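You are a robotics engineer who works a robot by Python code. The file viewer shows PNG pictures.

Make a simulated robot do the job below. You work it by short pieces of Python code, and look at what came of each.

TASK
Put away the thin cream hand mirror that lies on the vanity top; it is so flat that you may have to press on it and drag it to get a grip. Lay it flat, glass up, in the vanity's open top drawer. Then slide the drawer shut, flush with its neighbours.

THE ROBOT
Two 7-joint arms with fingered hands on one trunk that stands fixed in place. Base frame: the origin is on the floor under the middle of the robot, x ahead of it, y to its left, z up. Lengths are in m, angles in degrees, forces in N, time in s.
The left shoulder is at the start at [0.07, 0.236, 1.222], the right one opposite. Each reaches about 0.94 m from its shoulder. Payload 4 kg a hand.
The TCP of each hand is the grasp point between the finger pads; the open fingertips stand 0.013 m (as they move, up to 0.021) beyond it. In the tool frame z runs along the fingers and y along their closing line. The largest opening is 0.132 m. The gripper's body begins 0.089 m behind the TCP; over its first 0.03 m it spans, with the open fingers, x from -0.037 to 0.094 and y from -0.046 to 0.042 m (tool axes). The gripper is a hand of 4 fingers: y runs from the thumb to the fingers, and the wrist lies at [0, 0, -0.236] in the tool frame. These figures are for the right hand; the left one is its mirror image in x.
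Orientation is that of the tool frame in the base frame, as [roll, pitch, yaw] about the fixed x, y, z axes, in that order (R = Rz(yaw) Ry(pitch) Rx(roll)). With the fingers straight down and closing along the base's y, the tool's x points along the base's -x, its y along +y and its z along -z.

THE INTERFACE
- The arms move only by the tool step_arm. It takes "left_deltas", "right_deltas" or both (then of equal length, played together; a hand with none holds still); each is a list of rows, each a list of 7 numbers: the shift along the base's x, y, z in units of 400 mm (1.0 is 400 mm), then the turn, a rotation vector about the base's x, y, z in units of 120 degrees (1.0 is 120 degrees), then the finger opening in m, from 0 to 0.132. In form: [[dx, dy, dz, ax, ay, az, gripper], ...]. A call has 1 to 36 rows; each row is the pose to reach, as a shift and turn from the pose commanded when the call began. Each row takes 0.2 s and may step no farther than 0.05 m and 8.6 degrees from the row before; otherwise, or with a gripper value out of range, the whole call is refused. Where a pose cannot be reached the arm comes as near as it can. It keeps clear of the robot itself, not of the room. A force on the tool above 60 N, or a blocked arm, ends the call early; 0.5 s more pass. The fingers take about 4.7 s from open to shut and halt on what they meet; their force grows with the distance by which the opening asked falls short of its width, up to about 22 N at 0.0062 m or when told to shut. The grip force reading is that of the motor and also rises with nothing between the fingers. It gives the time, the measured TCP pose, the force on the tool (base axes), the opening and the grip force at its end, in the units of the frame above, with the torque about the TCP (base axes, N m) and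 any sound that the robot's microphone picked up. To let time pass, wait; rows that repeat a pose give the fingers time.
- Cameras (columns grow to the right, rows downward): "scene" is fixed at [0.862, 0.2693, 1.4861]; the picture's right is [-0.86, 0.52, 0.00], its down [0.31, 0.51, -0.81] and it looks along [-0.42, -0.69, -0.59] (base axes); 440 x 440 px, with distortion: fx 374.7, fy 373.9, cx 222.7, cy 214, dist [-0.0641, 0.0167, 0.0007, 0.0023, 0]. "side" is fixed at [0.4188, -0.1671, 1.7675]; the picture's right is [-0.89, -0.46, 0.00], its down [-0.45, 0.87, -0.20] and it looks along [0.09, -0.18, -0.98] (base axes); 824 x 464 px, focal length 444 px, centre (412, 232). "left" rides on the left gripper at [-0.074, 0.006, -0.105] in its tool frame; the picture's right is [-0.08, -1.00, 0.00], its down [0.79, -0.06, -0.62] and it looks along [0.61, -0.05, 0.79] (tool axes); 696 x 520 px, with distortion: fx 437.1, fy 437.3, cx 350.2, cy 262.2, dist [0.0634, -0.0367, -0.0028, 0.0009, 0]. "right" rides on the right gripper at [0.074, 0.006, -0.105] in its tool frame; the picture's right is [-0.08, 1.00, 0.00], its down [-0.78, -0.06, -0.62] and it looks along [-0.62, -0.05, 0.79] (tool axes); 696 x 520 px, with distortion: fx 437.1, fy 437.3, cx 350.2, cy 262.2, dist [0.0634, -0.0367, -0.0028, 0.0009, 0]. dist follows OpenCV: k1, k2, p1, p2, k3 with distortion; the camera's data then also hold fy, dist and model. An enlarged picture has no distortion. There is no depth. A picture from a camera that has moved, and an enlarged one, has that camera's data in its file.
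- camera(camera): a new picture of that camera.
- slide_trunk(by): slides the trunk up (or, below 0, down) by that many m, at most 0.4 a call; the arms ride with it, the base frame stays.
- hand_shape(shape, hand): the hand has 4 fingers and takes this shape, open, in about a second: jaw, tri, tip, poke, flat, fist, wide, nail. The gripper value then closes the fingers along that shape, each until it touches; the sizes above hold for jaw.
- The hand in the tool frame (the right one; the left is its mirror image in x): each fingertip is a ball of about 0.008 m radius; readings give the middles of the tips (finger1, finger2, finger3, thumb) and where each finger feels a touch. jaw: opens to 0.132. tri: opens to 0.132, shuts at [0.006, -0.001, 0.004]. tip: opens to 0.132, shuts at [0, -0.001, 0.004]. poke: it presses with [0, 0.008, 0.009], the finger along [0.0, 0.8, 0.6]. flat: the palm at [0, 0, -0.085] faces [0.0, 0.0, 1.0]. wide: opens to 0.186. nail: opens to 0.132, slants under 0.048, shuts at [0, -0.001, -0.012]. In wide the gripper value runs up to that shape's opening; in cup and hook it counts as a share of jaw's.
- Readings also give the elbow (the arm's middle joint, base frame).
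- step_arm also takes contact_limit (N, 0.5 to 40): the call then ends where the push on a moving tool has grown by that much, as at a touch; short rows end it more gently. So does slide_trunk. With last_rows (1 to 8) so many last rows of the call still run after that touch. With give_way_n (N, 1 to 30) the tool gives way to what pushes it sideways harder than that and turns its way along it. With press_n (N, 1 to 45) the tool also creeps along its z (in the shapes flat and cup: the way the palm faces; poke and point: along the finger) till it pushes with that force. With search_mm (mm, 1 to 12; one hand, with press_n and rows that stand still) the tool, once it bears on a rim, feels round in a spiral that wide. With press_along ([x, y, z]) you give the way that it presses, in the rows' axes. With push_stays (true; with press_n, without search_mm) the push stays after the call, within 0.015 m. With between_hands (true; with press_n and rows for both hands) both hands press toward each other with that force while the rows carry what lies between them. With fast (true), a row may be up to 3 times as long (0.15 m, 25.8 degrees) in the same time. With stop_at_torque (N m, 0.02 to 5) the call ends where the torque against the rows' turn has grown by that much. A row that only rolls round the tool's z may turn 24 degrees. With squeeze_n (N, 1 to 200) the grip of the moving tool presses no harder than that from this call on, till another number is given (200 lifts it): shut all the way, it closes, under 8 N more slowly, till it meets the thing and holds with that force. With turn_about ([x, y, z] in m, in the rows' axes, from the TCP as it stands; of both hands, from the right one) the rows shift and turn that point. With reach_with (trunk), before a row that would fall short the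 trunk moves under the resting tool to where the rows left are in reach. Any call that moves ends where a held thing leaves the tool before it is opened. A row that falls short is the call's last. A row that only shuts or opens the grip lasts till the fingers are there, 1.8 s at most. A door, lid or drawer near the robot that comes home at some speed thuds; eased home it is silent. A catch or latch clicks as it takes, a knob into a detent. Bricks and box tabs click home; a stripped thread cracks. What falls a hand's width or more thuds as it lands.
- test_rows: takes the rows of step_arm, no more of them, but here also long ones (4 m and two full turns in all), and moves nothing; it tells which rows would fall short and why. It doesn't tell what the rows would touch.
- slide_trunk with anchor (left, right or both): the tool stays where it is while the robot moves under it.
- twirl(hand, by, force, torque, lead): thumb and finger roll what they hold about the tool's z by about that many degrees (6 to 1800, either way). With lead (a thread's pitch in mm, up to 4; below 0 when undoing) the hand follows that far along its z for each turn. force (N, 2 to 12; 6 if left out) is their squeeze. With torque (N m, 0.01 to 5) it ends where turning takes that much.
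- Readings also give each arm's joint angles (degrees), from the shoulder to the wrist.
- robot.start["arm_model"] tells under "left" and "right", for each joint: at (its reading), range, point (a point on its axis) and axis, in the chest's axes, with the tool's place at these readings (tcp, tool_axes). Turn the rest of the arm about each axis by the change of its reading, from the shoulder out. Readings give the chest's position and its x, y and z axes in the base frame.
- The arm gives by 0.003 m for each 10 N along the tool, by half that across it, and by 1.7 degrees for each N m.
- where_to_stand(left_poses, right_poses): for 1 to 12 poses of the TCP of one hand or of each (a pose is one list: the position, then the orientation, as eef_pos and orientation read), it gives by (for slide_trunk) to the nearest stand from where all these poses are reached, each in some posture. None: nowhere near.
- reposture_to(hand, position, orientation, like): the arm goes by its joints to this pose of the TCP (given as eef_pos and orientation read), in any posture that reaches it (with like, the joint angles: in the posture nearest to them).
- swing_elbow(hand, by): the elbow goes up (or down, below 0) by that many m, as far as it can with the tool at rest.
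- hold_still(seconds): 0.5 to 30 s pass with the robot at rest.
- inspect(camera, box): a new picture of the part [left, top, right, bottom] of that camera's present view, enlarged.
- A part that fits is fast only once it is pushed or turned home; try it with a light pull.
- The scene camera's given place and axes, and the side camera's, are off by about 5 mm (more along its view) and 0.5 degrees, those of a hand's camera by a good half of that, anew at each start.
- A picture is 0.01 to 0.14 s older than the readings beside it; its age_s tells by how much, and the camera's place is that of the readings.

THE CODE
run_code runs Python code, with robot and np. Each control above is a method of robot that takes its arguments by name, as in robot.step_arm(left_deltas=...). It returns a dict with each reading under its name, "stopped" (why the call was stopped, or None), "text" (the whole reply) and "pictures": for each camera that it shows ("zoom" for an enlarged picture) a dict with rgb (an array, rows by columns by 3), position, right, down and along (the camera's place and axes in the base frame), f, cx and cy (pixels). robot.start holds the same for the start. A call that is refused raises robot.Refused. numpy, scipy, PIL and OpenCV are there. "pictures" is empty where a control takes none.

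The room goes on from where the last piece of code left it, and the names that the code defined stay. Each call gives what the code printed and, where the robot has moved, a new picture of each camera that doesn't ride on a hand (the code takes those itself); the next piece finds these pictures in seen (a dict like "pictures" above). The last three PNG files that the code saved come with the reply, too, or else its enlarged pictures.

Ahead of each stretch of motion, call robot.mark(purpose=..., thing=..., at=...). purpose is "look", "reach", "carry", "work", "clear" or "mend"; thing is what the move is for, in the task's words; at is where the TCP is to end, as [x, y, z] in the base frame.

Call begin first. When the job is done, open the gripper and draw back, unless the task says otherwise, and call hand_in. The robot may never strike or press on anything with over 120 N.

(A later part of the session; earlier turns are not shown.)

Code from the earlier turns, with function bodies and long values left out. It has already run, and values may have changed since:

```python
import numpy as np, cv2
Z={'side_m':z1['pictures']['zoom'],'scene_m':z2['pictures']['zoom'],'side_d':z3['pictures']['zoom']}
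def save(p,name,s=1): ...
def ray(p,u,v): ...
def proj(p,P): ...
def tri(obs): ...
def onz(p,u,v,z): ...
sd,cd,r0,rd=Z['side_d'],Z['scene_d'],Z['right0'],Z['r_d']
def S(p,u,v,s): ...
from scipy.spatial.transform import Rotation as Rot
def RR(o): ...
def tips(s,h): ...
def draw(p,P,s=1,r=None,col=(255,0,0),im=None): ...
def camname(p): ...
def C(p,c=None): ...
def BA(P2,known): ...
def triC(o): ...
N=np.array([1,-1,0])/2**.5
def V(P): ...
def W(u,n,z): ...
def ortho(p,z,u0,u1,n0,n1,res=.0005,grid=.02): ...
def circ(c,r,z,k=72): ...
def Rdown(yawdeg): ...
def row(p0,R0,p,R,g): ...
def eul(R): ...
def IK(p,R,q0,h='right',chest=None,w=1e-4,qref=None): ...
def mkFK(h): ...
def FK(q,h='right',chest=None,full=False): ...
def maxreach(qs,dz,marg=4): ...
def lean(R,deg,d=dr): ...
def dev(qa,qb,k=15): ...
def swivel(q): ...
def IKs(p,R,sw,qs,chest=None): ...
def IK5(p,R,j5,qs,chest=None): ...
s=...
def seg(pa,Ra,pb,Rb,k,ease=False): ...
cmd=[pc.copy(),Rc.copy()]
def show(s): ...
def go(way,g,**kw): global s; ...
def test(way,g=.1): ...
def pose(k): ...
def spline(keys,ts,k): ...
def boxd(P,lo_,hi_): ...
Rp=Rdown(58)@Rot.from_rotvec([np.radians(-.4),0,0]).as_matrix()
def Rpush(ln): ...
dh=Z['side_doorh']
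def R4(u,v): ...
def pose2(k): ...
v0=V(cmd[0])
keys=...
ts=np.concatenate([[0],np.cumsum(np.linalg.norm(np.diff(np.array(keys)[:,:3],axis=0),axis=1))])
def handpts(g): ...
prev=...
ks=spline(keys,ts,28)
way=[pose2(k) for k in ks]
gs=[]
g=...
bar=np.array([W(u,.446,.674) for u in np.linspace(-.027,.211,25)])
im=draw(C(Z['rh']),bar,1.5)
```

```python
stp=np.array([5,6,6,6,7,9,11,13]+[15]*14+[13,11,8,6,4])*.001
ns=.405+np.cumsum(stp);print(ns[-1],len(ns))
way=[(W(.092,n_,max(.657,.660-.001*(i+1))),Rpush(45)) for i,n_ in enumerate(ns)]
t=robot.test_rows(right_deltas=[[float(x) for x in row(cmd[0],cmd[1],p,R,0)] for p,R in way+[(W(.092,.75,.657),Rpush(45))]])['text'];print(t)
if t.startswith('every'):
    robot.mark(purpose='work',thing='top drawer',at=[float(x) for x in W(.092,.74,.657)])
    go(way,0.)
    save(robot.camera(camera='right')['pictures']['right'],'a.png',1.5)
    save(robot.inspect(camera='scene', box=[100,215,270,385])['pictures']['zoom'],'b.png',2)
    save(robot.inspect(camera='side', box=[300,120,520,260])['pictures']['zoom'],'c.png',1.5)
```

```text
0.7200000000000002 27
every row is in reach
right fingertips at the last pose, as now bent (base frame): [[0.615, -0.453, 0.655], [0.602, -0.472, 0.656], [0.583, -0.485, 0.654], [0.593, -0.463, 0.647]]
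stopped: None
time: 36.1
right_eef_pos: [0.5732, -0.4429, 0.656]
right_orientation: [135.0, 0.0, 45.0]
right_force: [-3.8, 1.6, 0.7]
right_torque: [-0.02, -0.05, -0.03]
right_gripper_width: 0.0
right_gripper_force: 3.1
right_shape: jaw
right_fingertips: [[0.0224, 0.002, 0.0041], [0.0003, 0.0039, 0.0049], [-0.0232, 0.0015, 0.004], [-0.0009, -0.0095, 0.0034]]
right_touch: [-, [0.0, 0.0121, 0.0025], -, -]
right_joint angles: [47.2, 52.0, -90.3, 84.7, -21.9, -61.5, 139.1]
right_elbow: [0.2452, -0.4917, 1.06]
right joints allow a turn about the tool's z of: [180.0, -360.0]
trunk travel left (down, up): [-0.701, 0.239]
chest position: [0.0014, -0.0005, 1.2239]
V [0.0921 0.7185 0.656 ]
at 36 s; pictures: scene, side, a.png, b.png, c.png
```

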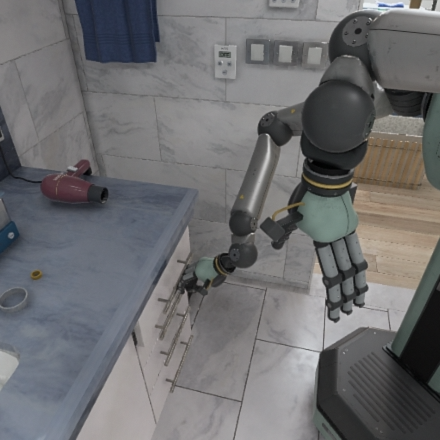

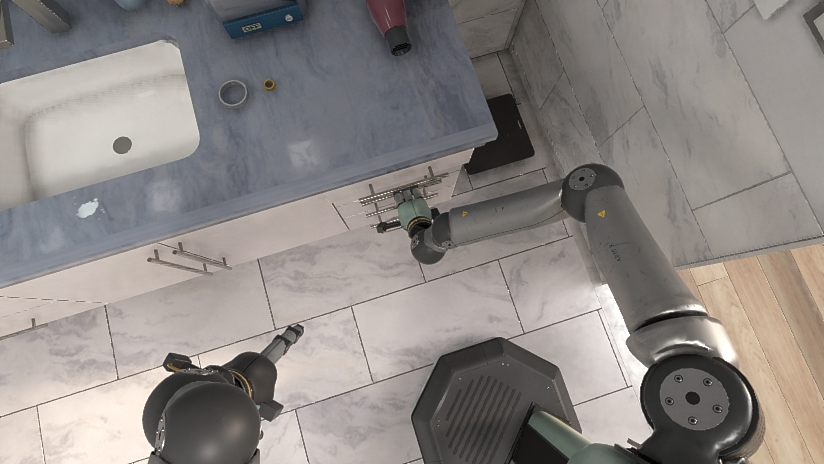

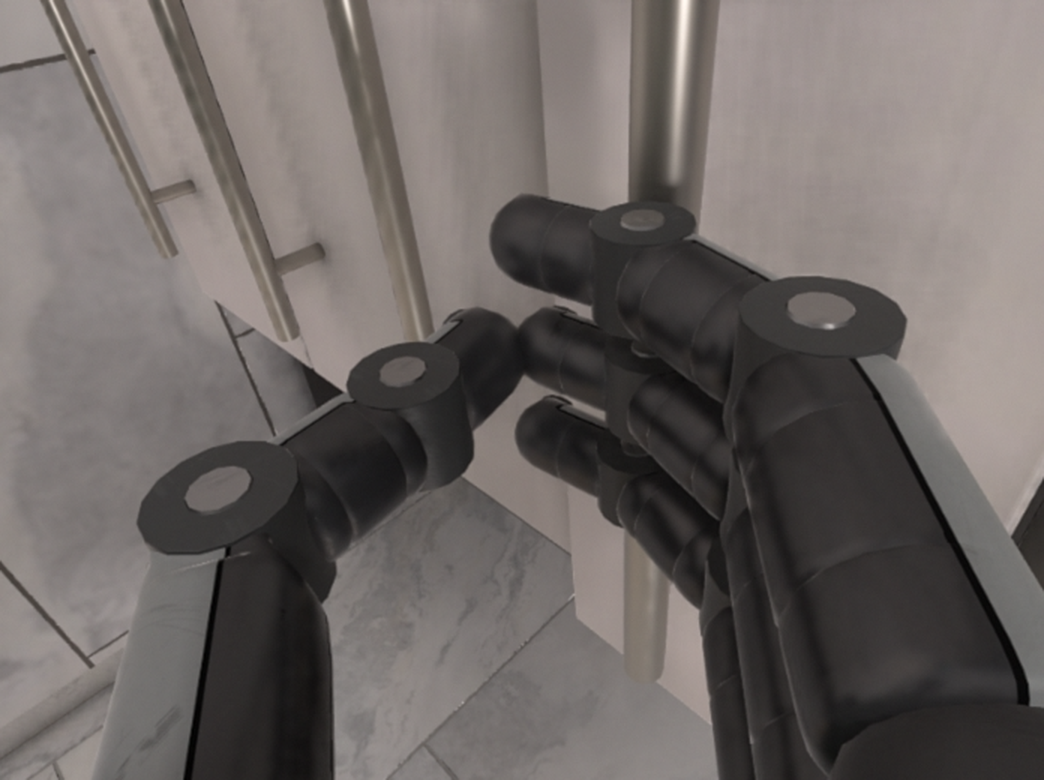

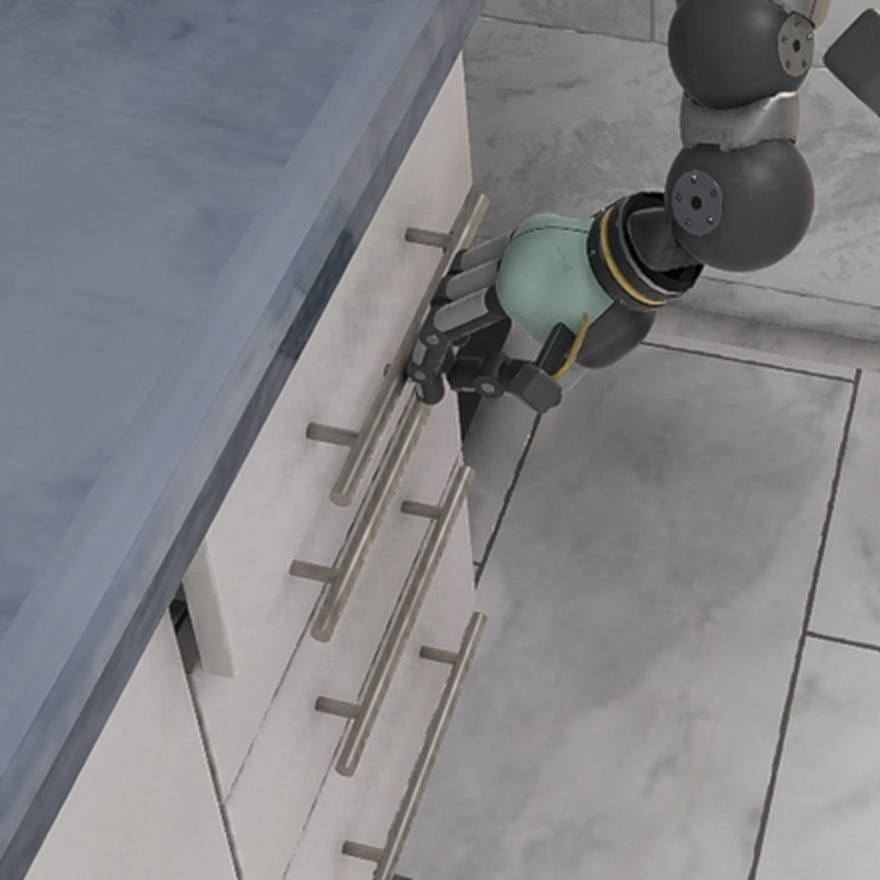

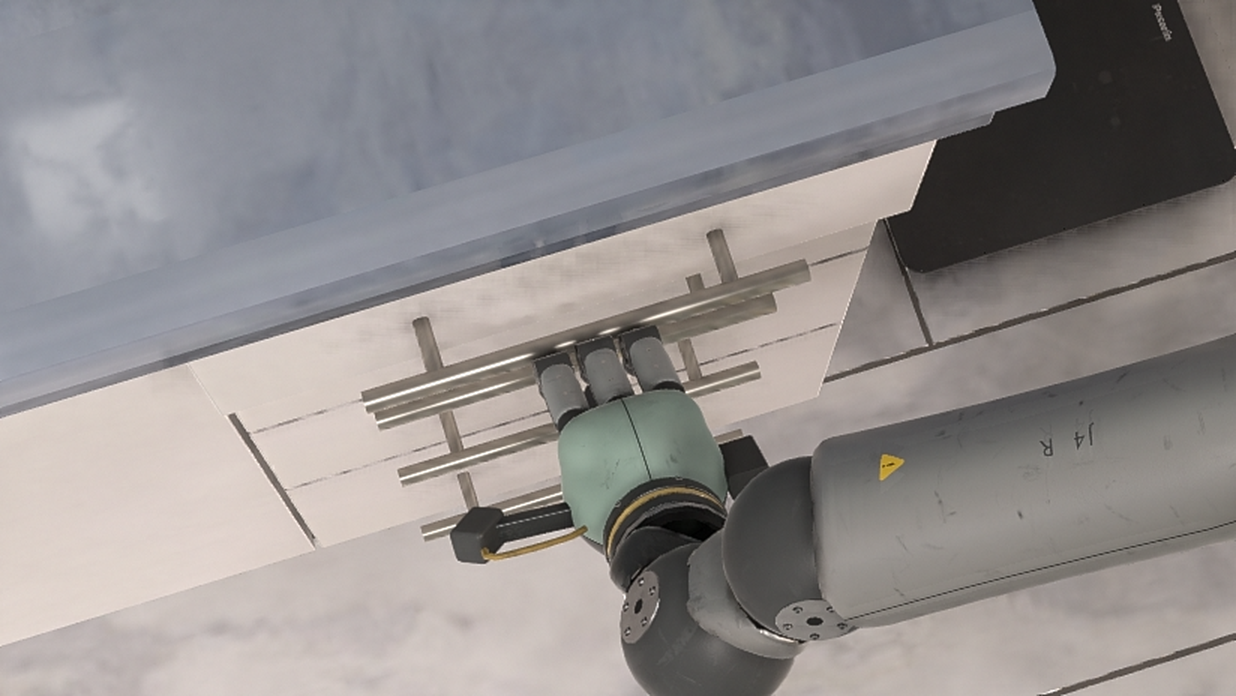

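```python
ns=[.724,.728,.732,.735,.738,.740,.742,.744,.746,.748,.750,.752,.754,.756]
go([(W(.092,n_,.657),Rpush(45)) for n_ in ns],0.,contact_limit=7)
save(robot.camera(camera='right')['pictures']['right'],'a.png',1.5)
Z['scene_c']=robot.inspect(camera='scene', box=[115,280,205,370])['pictures']['zoom'];save(Z['scene_c'],'b.png',2)
Z['side_c']=robot.inspect(camera='side', box=[320,135,490,235])['pictures']['zoom'];save(Z['side_c'],'c.png',1.5)
```

```text
stopped: stopped in row 11 (right hand): the force on the tool changed by as much as was asked; the commanded pose now lies on the row's line, as far along as the tool got
time: 38.9
right_eef_pos: [0.5915, -0.46, 0.6562]
right_orientation: [135.0, 0.0, 45.1]
right_force: [-1.7, 2.8, 0.6]
right_torque: [-0.02, 0.0, 0.03]
right_gripper_width: 0.0
right_gripper_force: 2.8
right_shape: jaw
right_fingertips: [[0.0224, 0.002, 0.0041], [-0.0006, 0.005, 0.0043], [-0.0232, 0.0015, 0.004], [-0.0009, -0.0095, 0.0034]]
right_touch: [-, [-0.0002, 0.013, 0.0019], -, -]
right_joint angles: [47.8, 51.3, -89.5, 80.5, -21.2, -58.0, 136.7]
right_elbow: [0.2479, -0.4854, 1.061]
right joints allow a turn about the tool's z of: [180.0, -360.0]
trunk travel left (down, up): [-0.701, 0.239]
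chest position: [0.0013, -0.0003, 1.2239]
heard: click
stopped in row 11 (right hand): the force on the tool changed by as much as was asked; the commanded pose now lies on the row's line, as far along as the tool got
V [0.093  0.7435 0.6562]
at 39 s; pictures: scene, side, a.png, b.png, c.png
```

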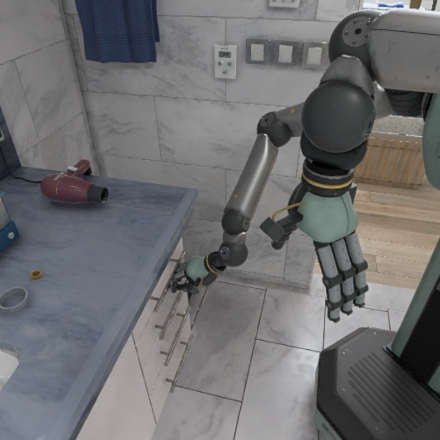

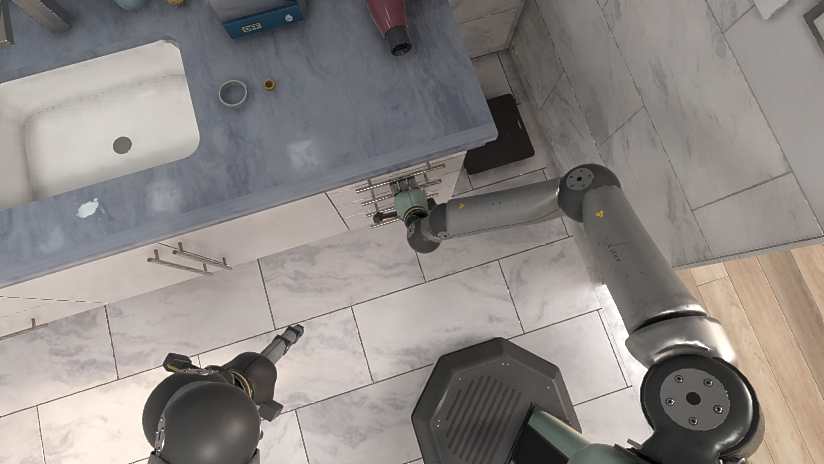

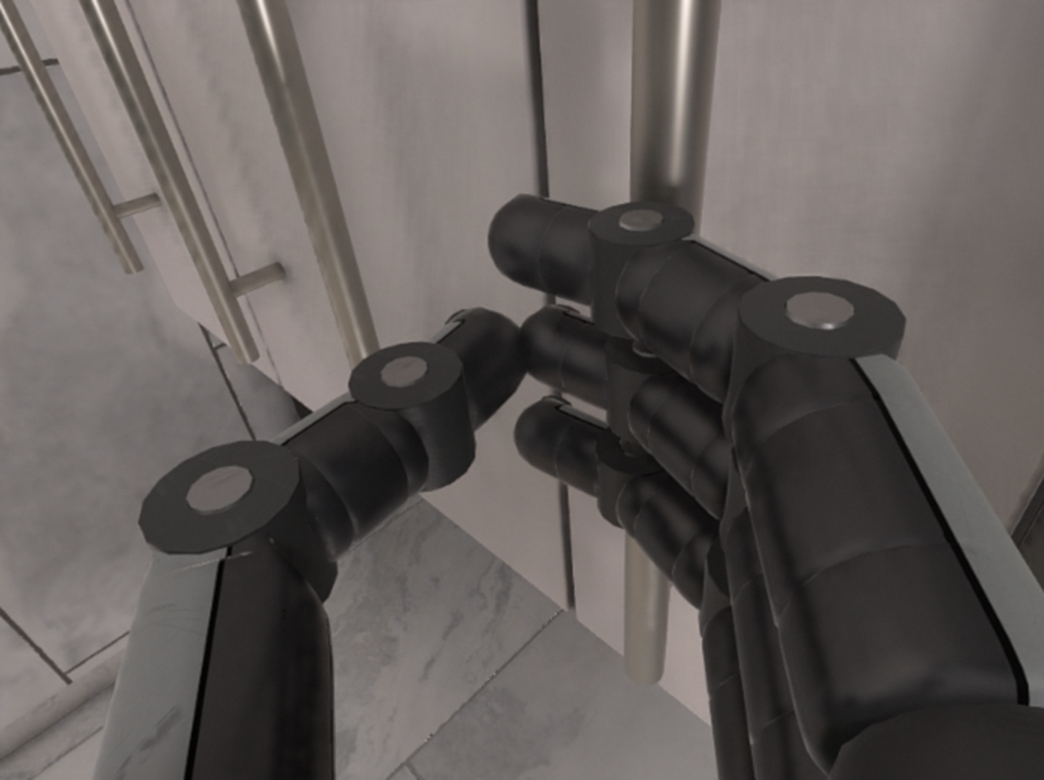

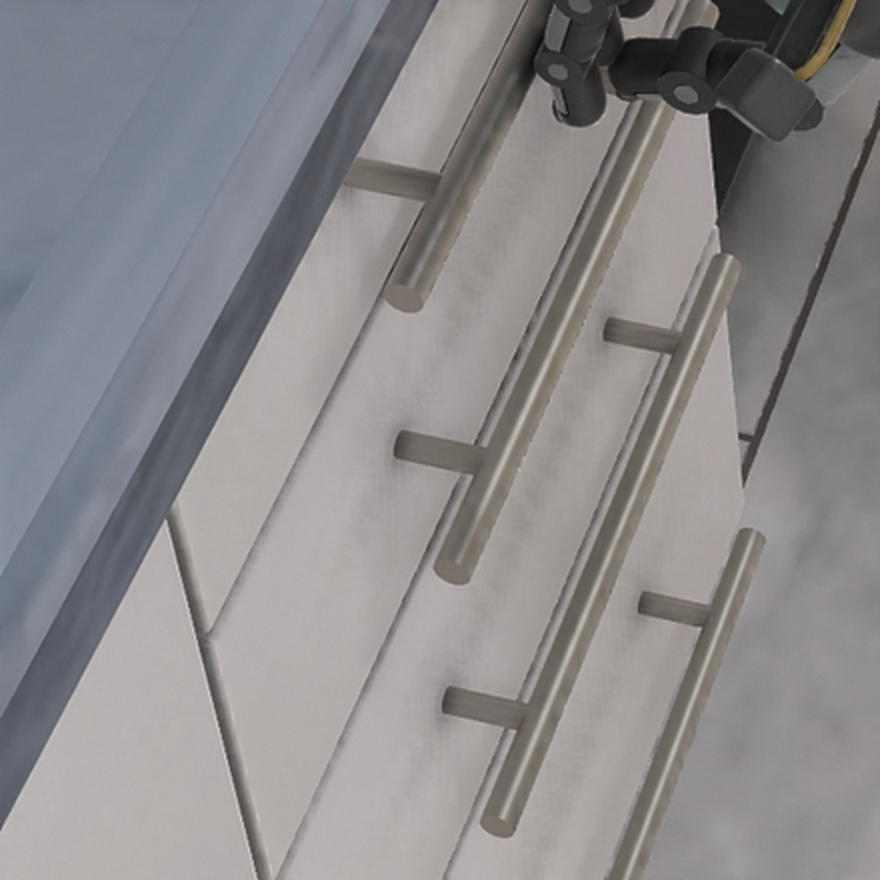

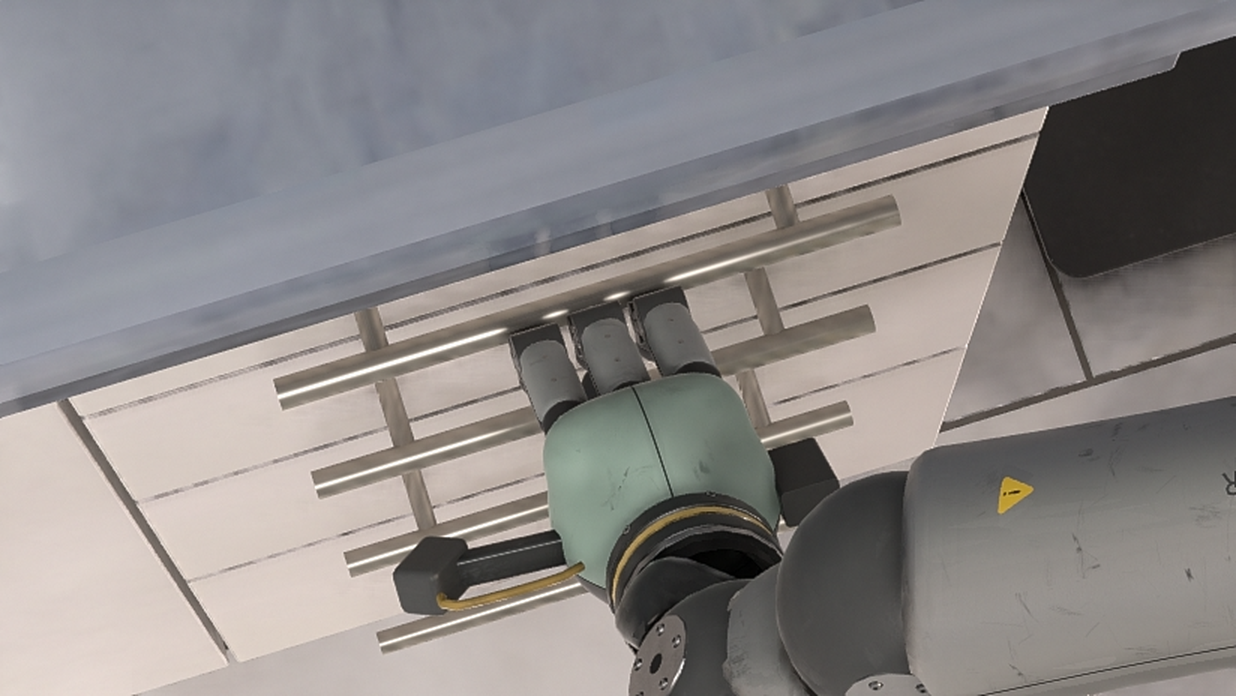

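```python
Pe=W(.092,.56,.74)
robot.mark(purpose='clear',thing='top drawer',at=[float(x) for x in Pe])
v0=V(cmd[0])
keys=[[*v0,-45,45],[.092,.70,.66,-45,45],[.092,.63,.685,-45,41],[.092,.56,.74,-45,33]]
ts=np.concatenate([[0],np.cumsum(np.linalg.norm(np.diff(np.array(keys)[:,:3],axis=0),axis=1))])
ks=spline(keys,ts,11);way=[pose2(k) for k in ks]
t=robot.test_rows(right_deltas=[[float(x) for x in row(cmd[0],cmd[1],p,R,0)] for p,R in way])['text'];print(t)
if t.startswith('every'):
    go(way,[0. if k[1]>.725 else .132 for k in ks])
    Z['scene_e']=robot.inspect(camera='scene', box=[115,280,205,370])['pictures']['zoom'];save(Z['scene_e'],'b.png',2)
    Z['side_e']=robot.inspect(camera='side', box=[320,135,490,235])['pictures']['zoom'];save(Z['side_e'],'c.png',1.5)
    save(robot.camera(camera='right')['pictures']['right'],'a.png',1.5)
```

```text
every row is in reach
right fingertips at the last pose, as now bent (base frame): [[0.48, -0.319, 0.737], [0.466, -0.338, 0.738], [0.448, -0.352, 0.737], [0.457, -0.328, 0.732]]
stopped: None
time: 41.6
right_eef_pos: [0.4612, -0.3335, 0.7391]
right_orientation: [147.0, -0.1, 45.0]
right_force: [0.5, 0.1, 0.2]
right_torque: [0.04, 0.04, 0.02]
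right_gripper_width: 0.1315
right_gripper_force: 0.0
right_shape: jaw
right_fingertips: [[0.0232, 0.0738, 0.0053], [-0.0004, 0.0738, 0.0047], [-0.0226, 0.0741, 0.0057], [0.0, -0.0763, 0.0039]]
right_joint angles: [-1.9, 27.6, -8.5, 115.0, -69.5, -91.1, 129.3]
right_elbow: [0.089, -0.3911, 0.9116]
right joints allow a turn about the tool's z of: [140.0, -310.0]
trunk travel left (down, up): [-0.701, 0.239]
chest position: [0.0012, -0.0004, 1.2239]
V [0.0903 0.5619 0.7391]
at 42 s; pictures: scene, side, b.png, c.png, a.png
```

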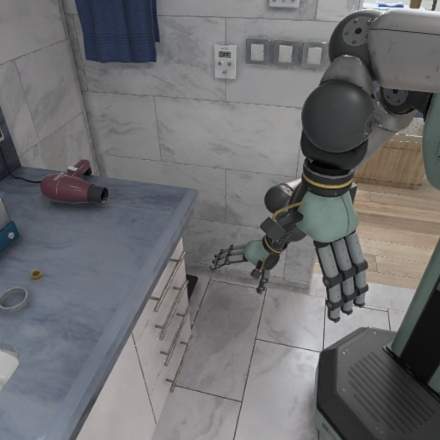

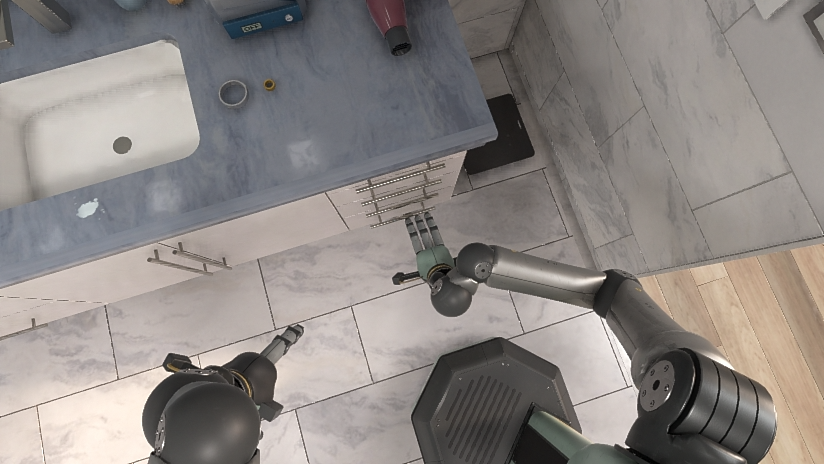

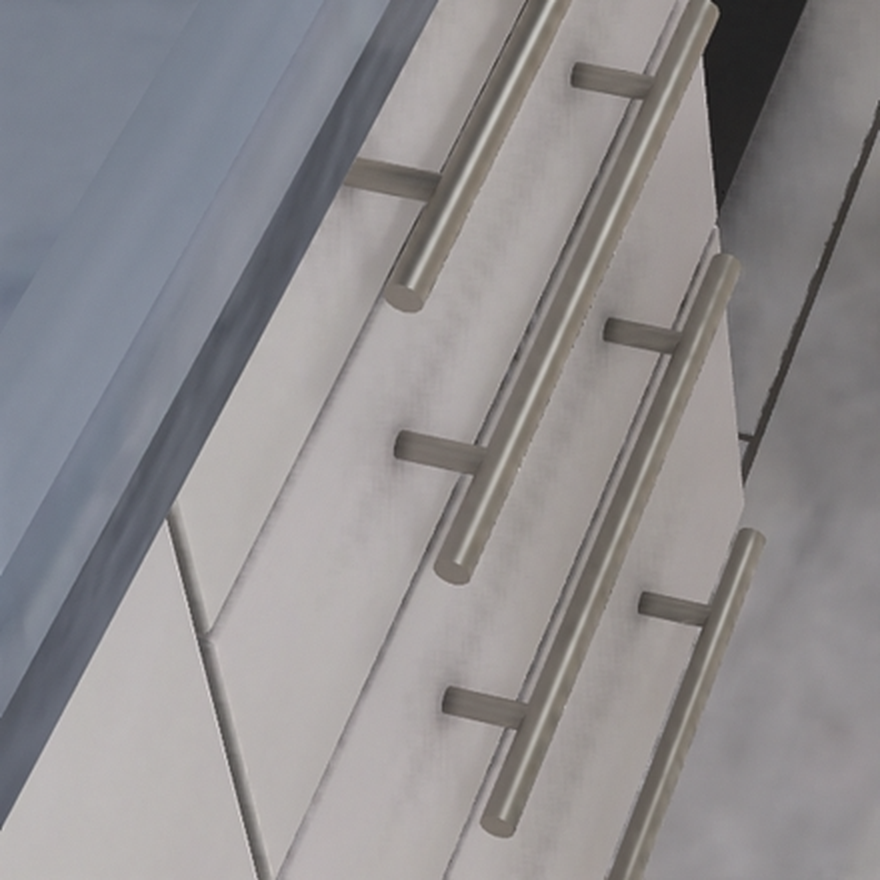

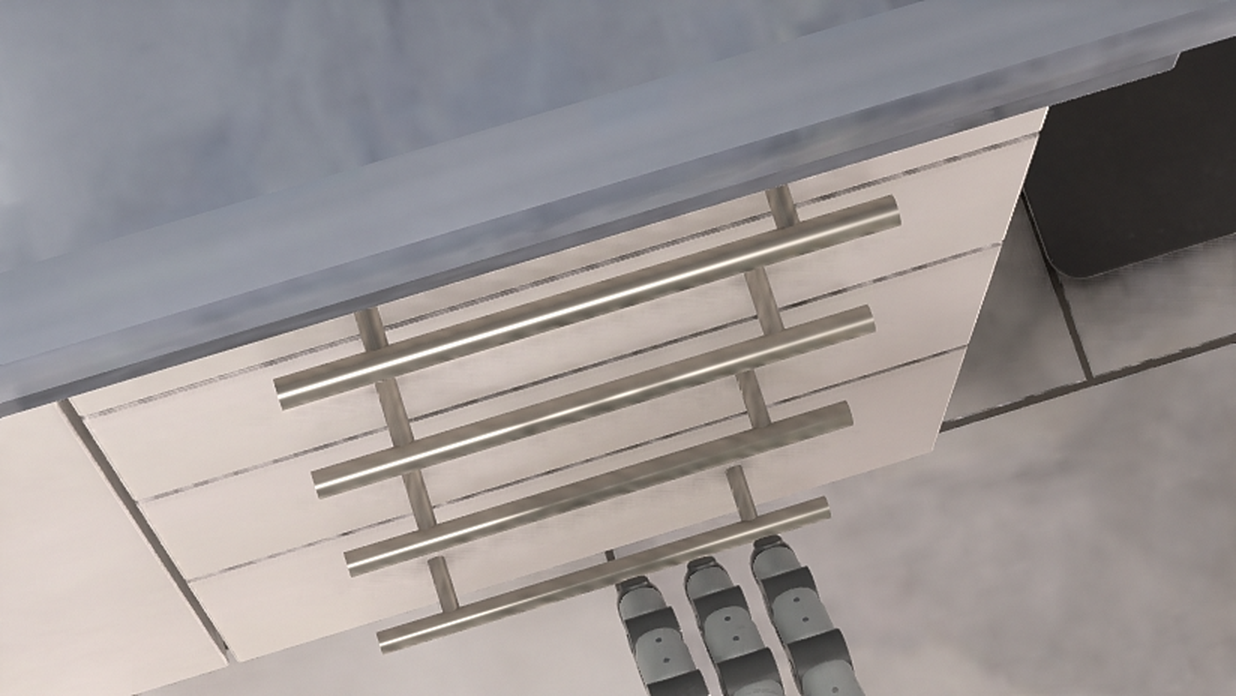

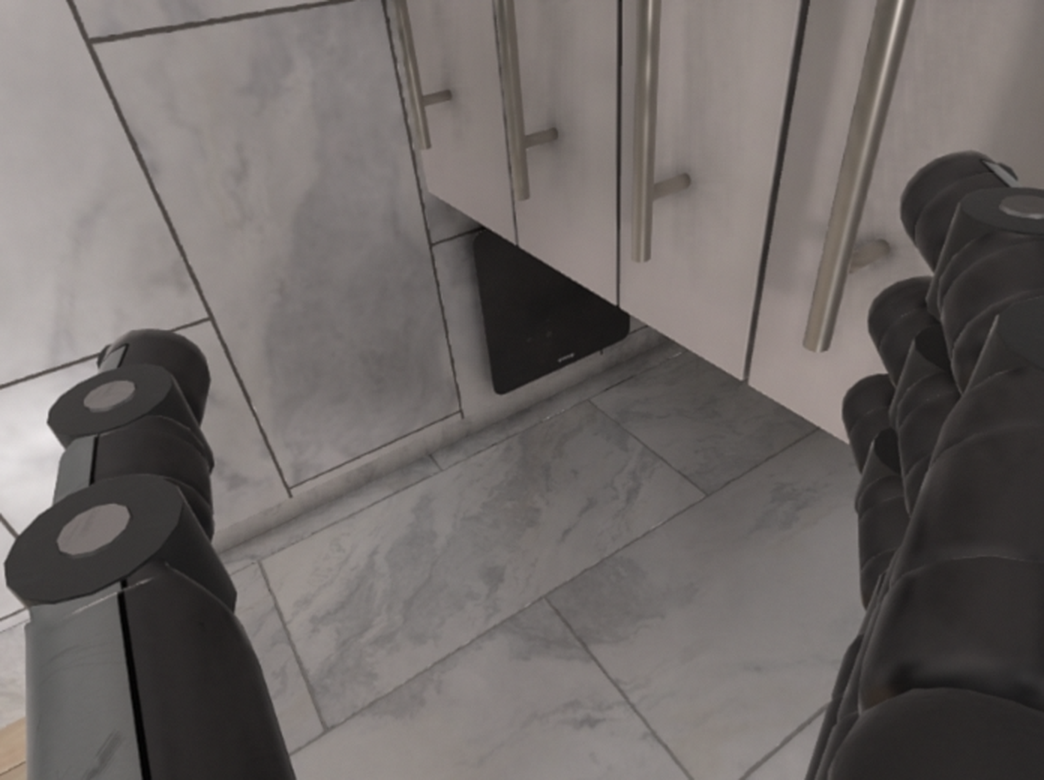

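Request:
hand_in()

```text
Handed in.
```

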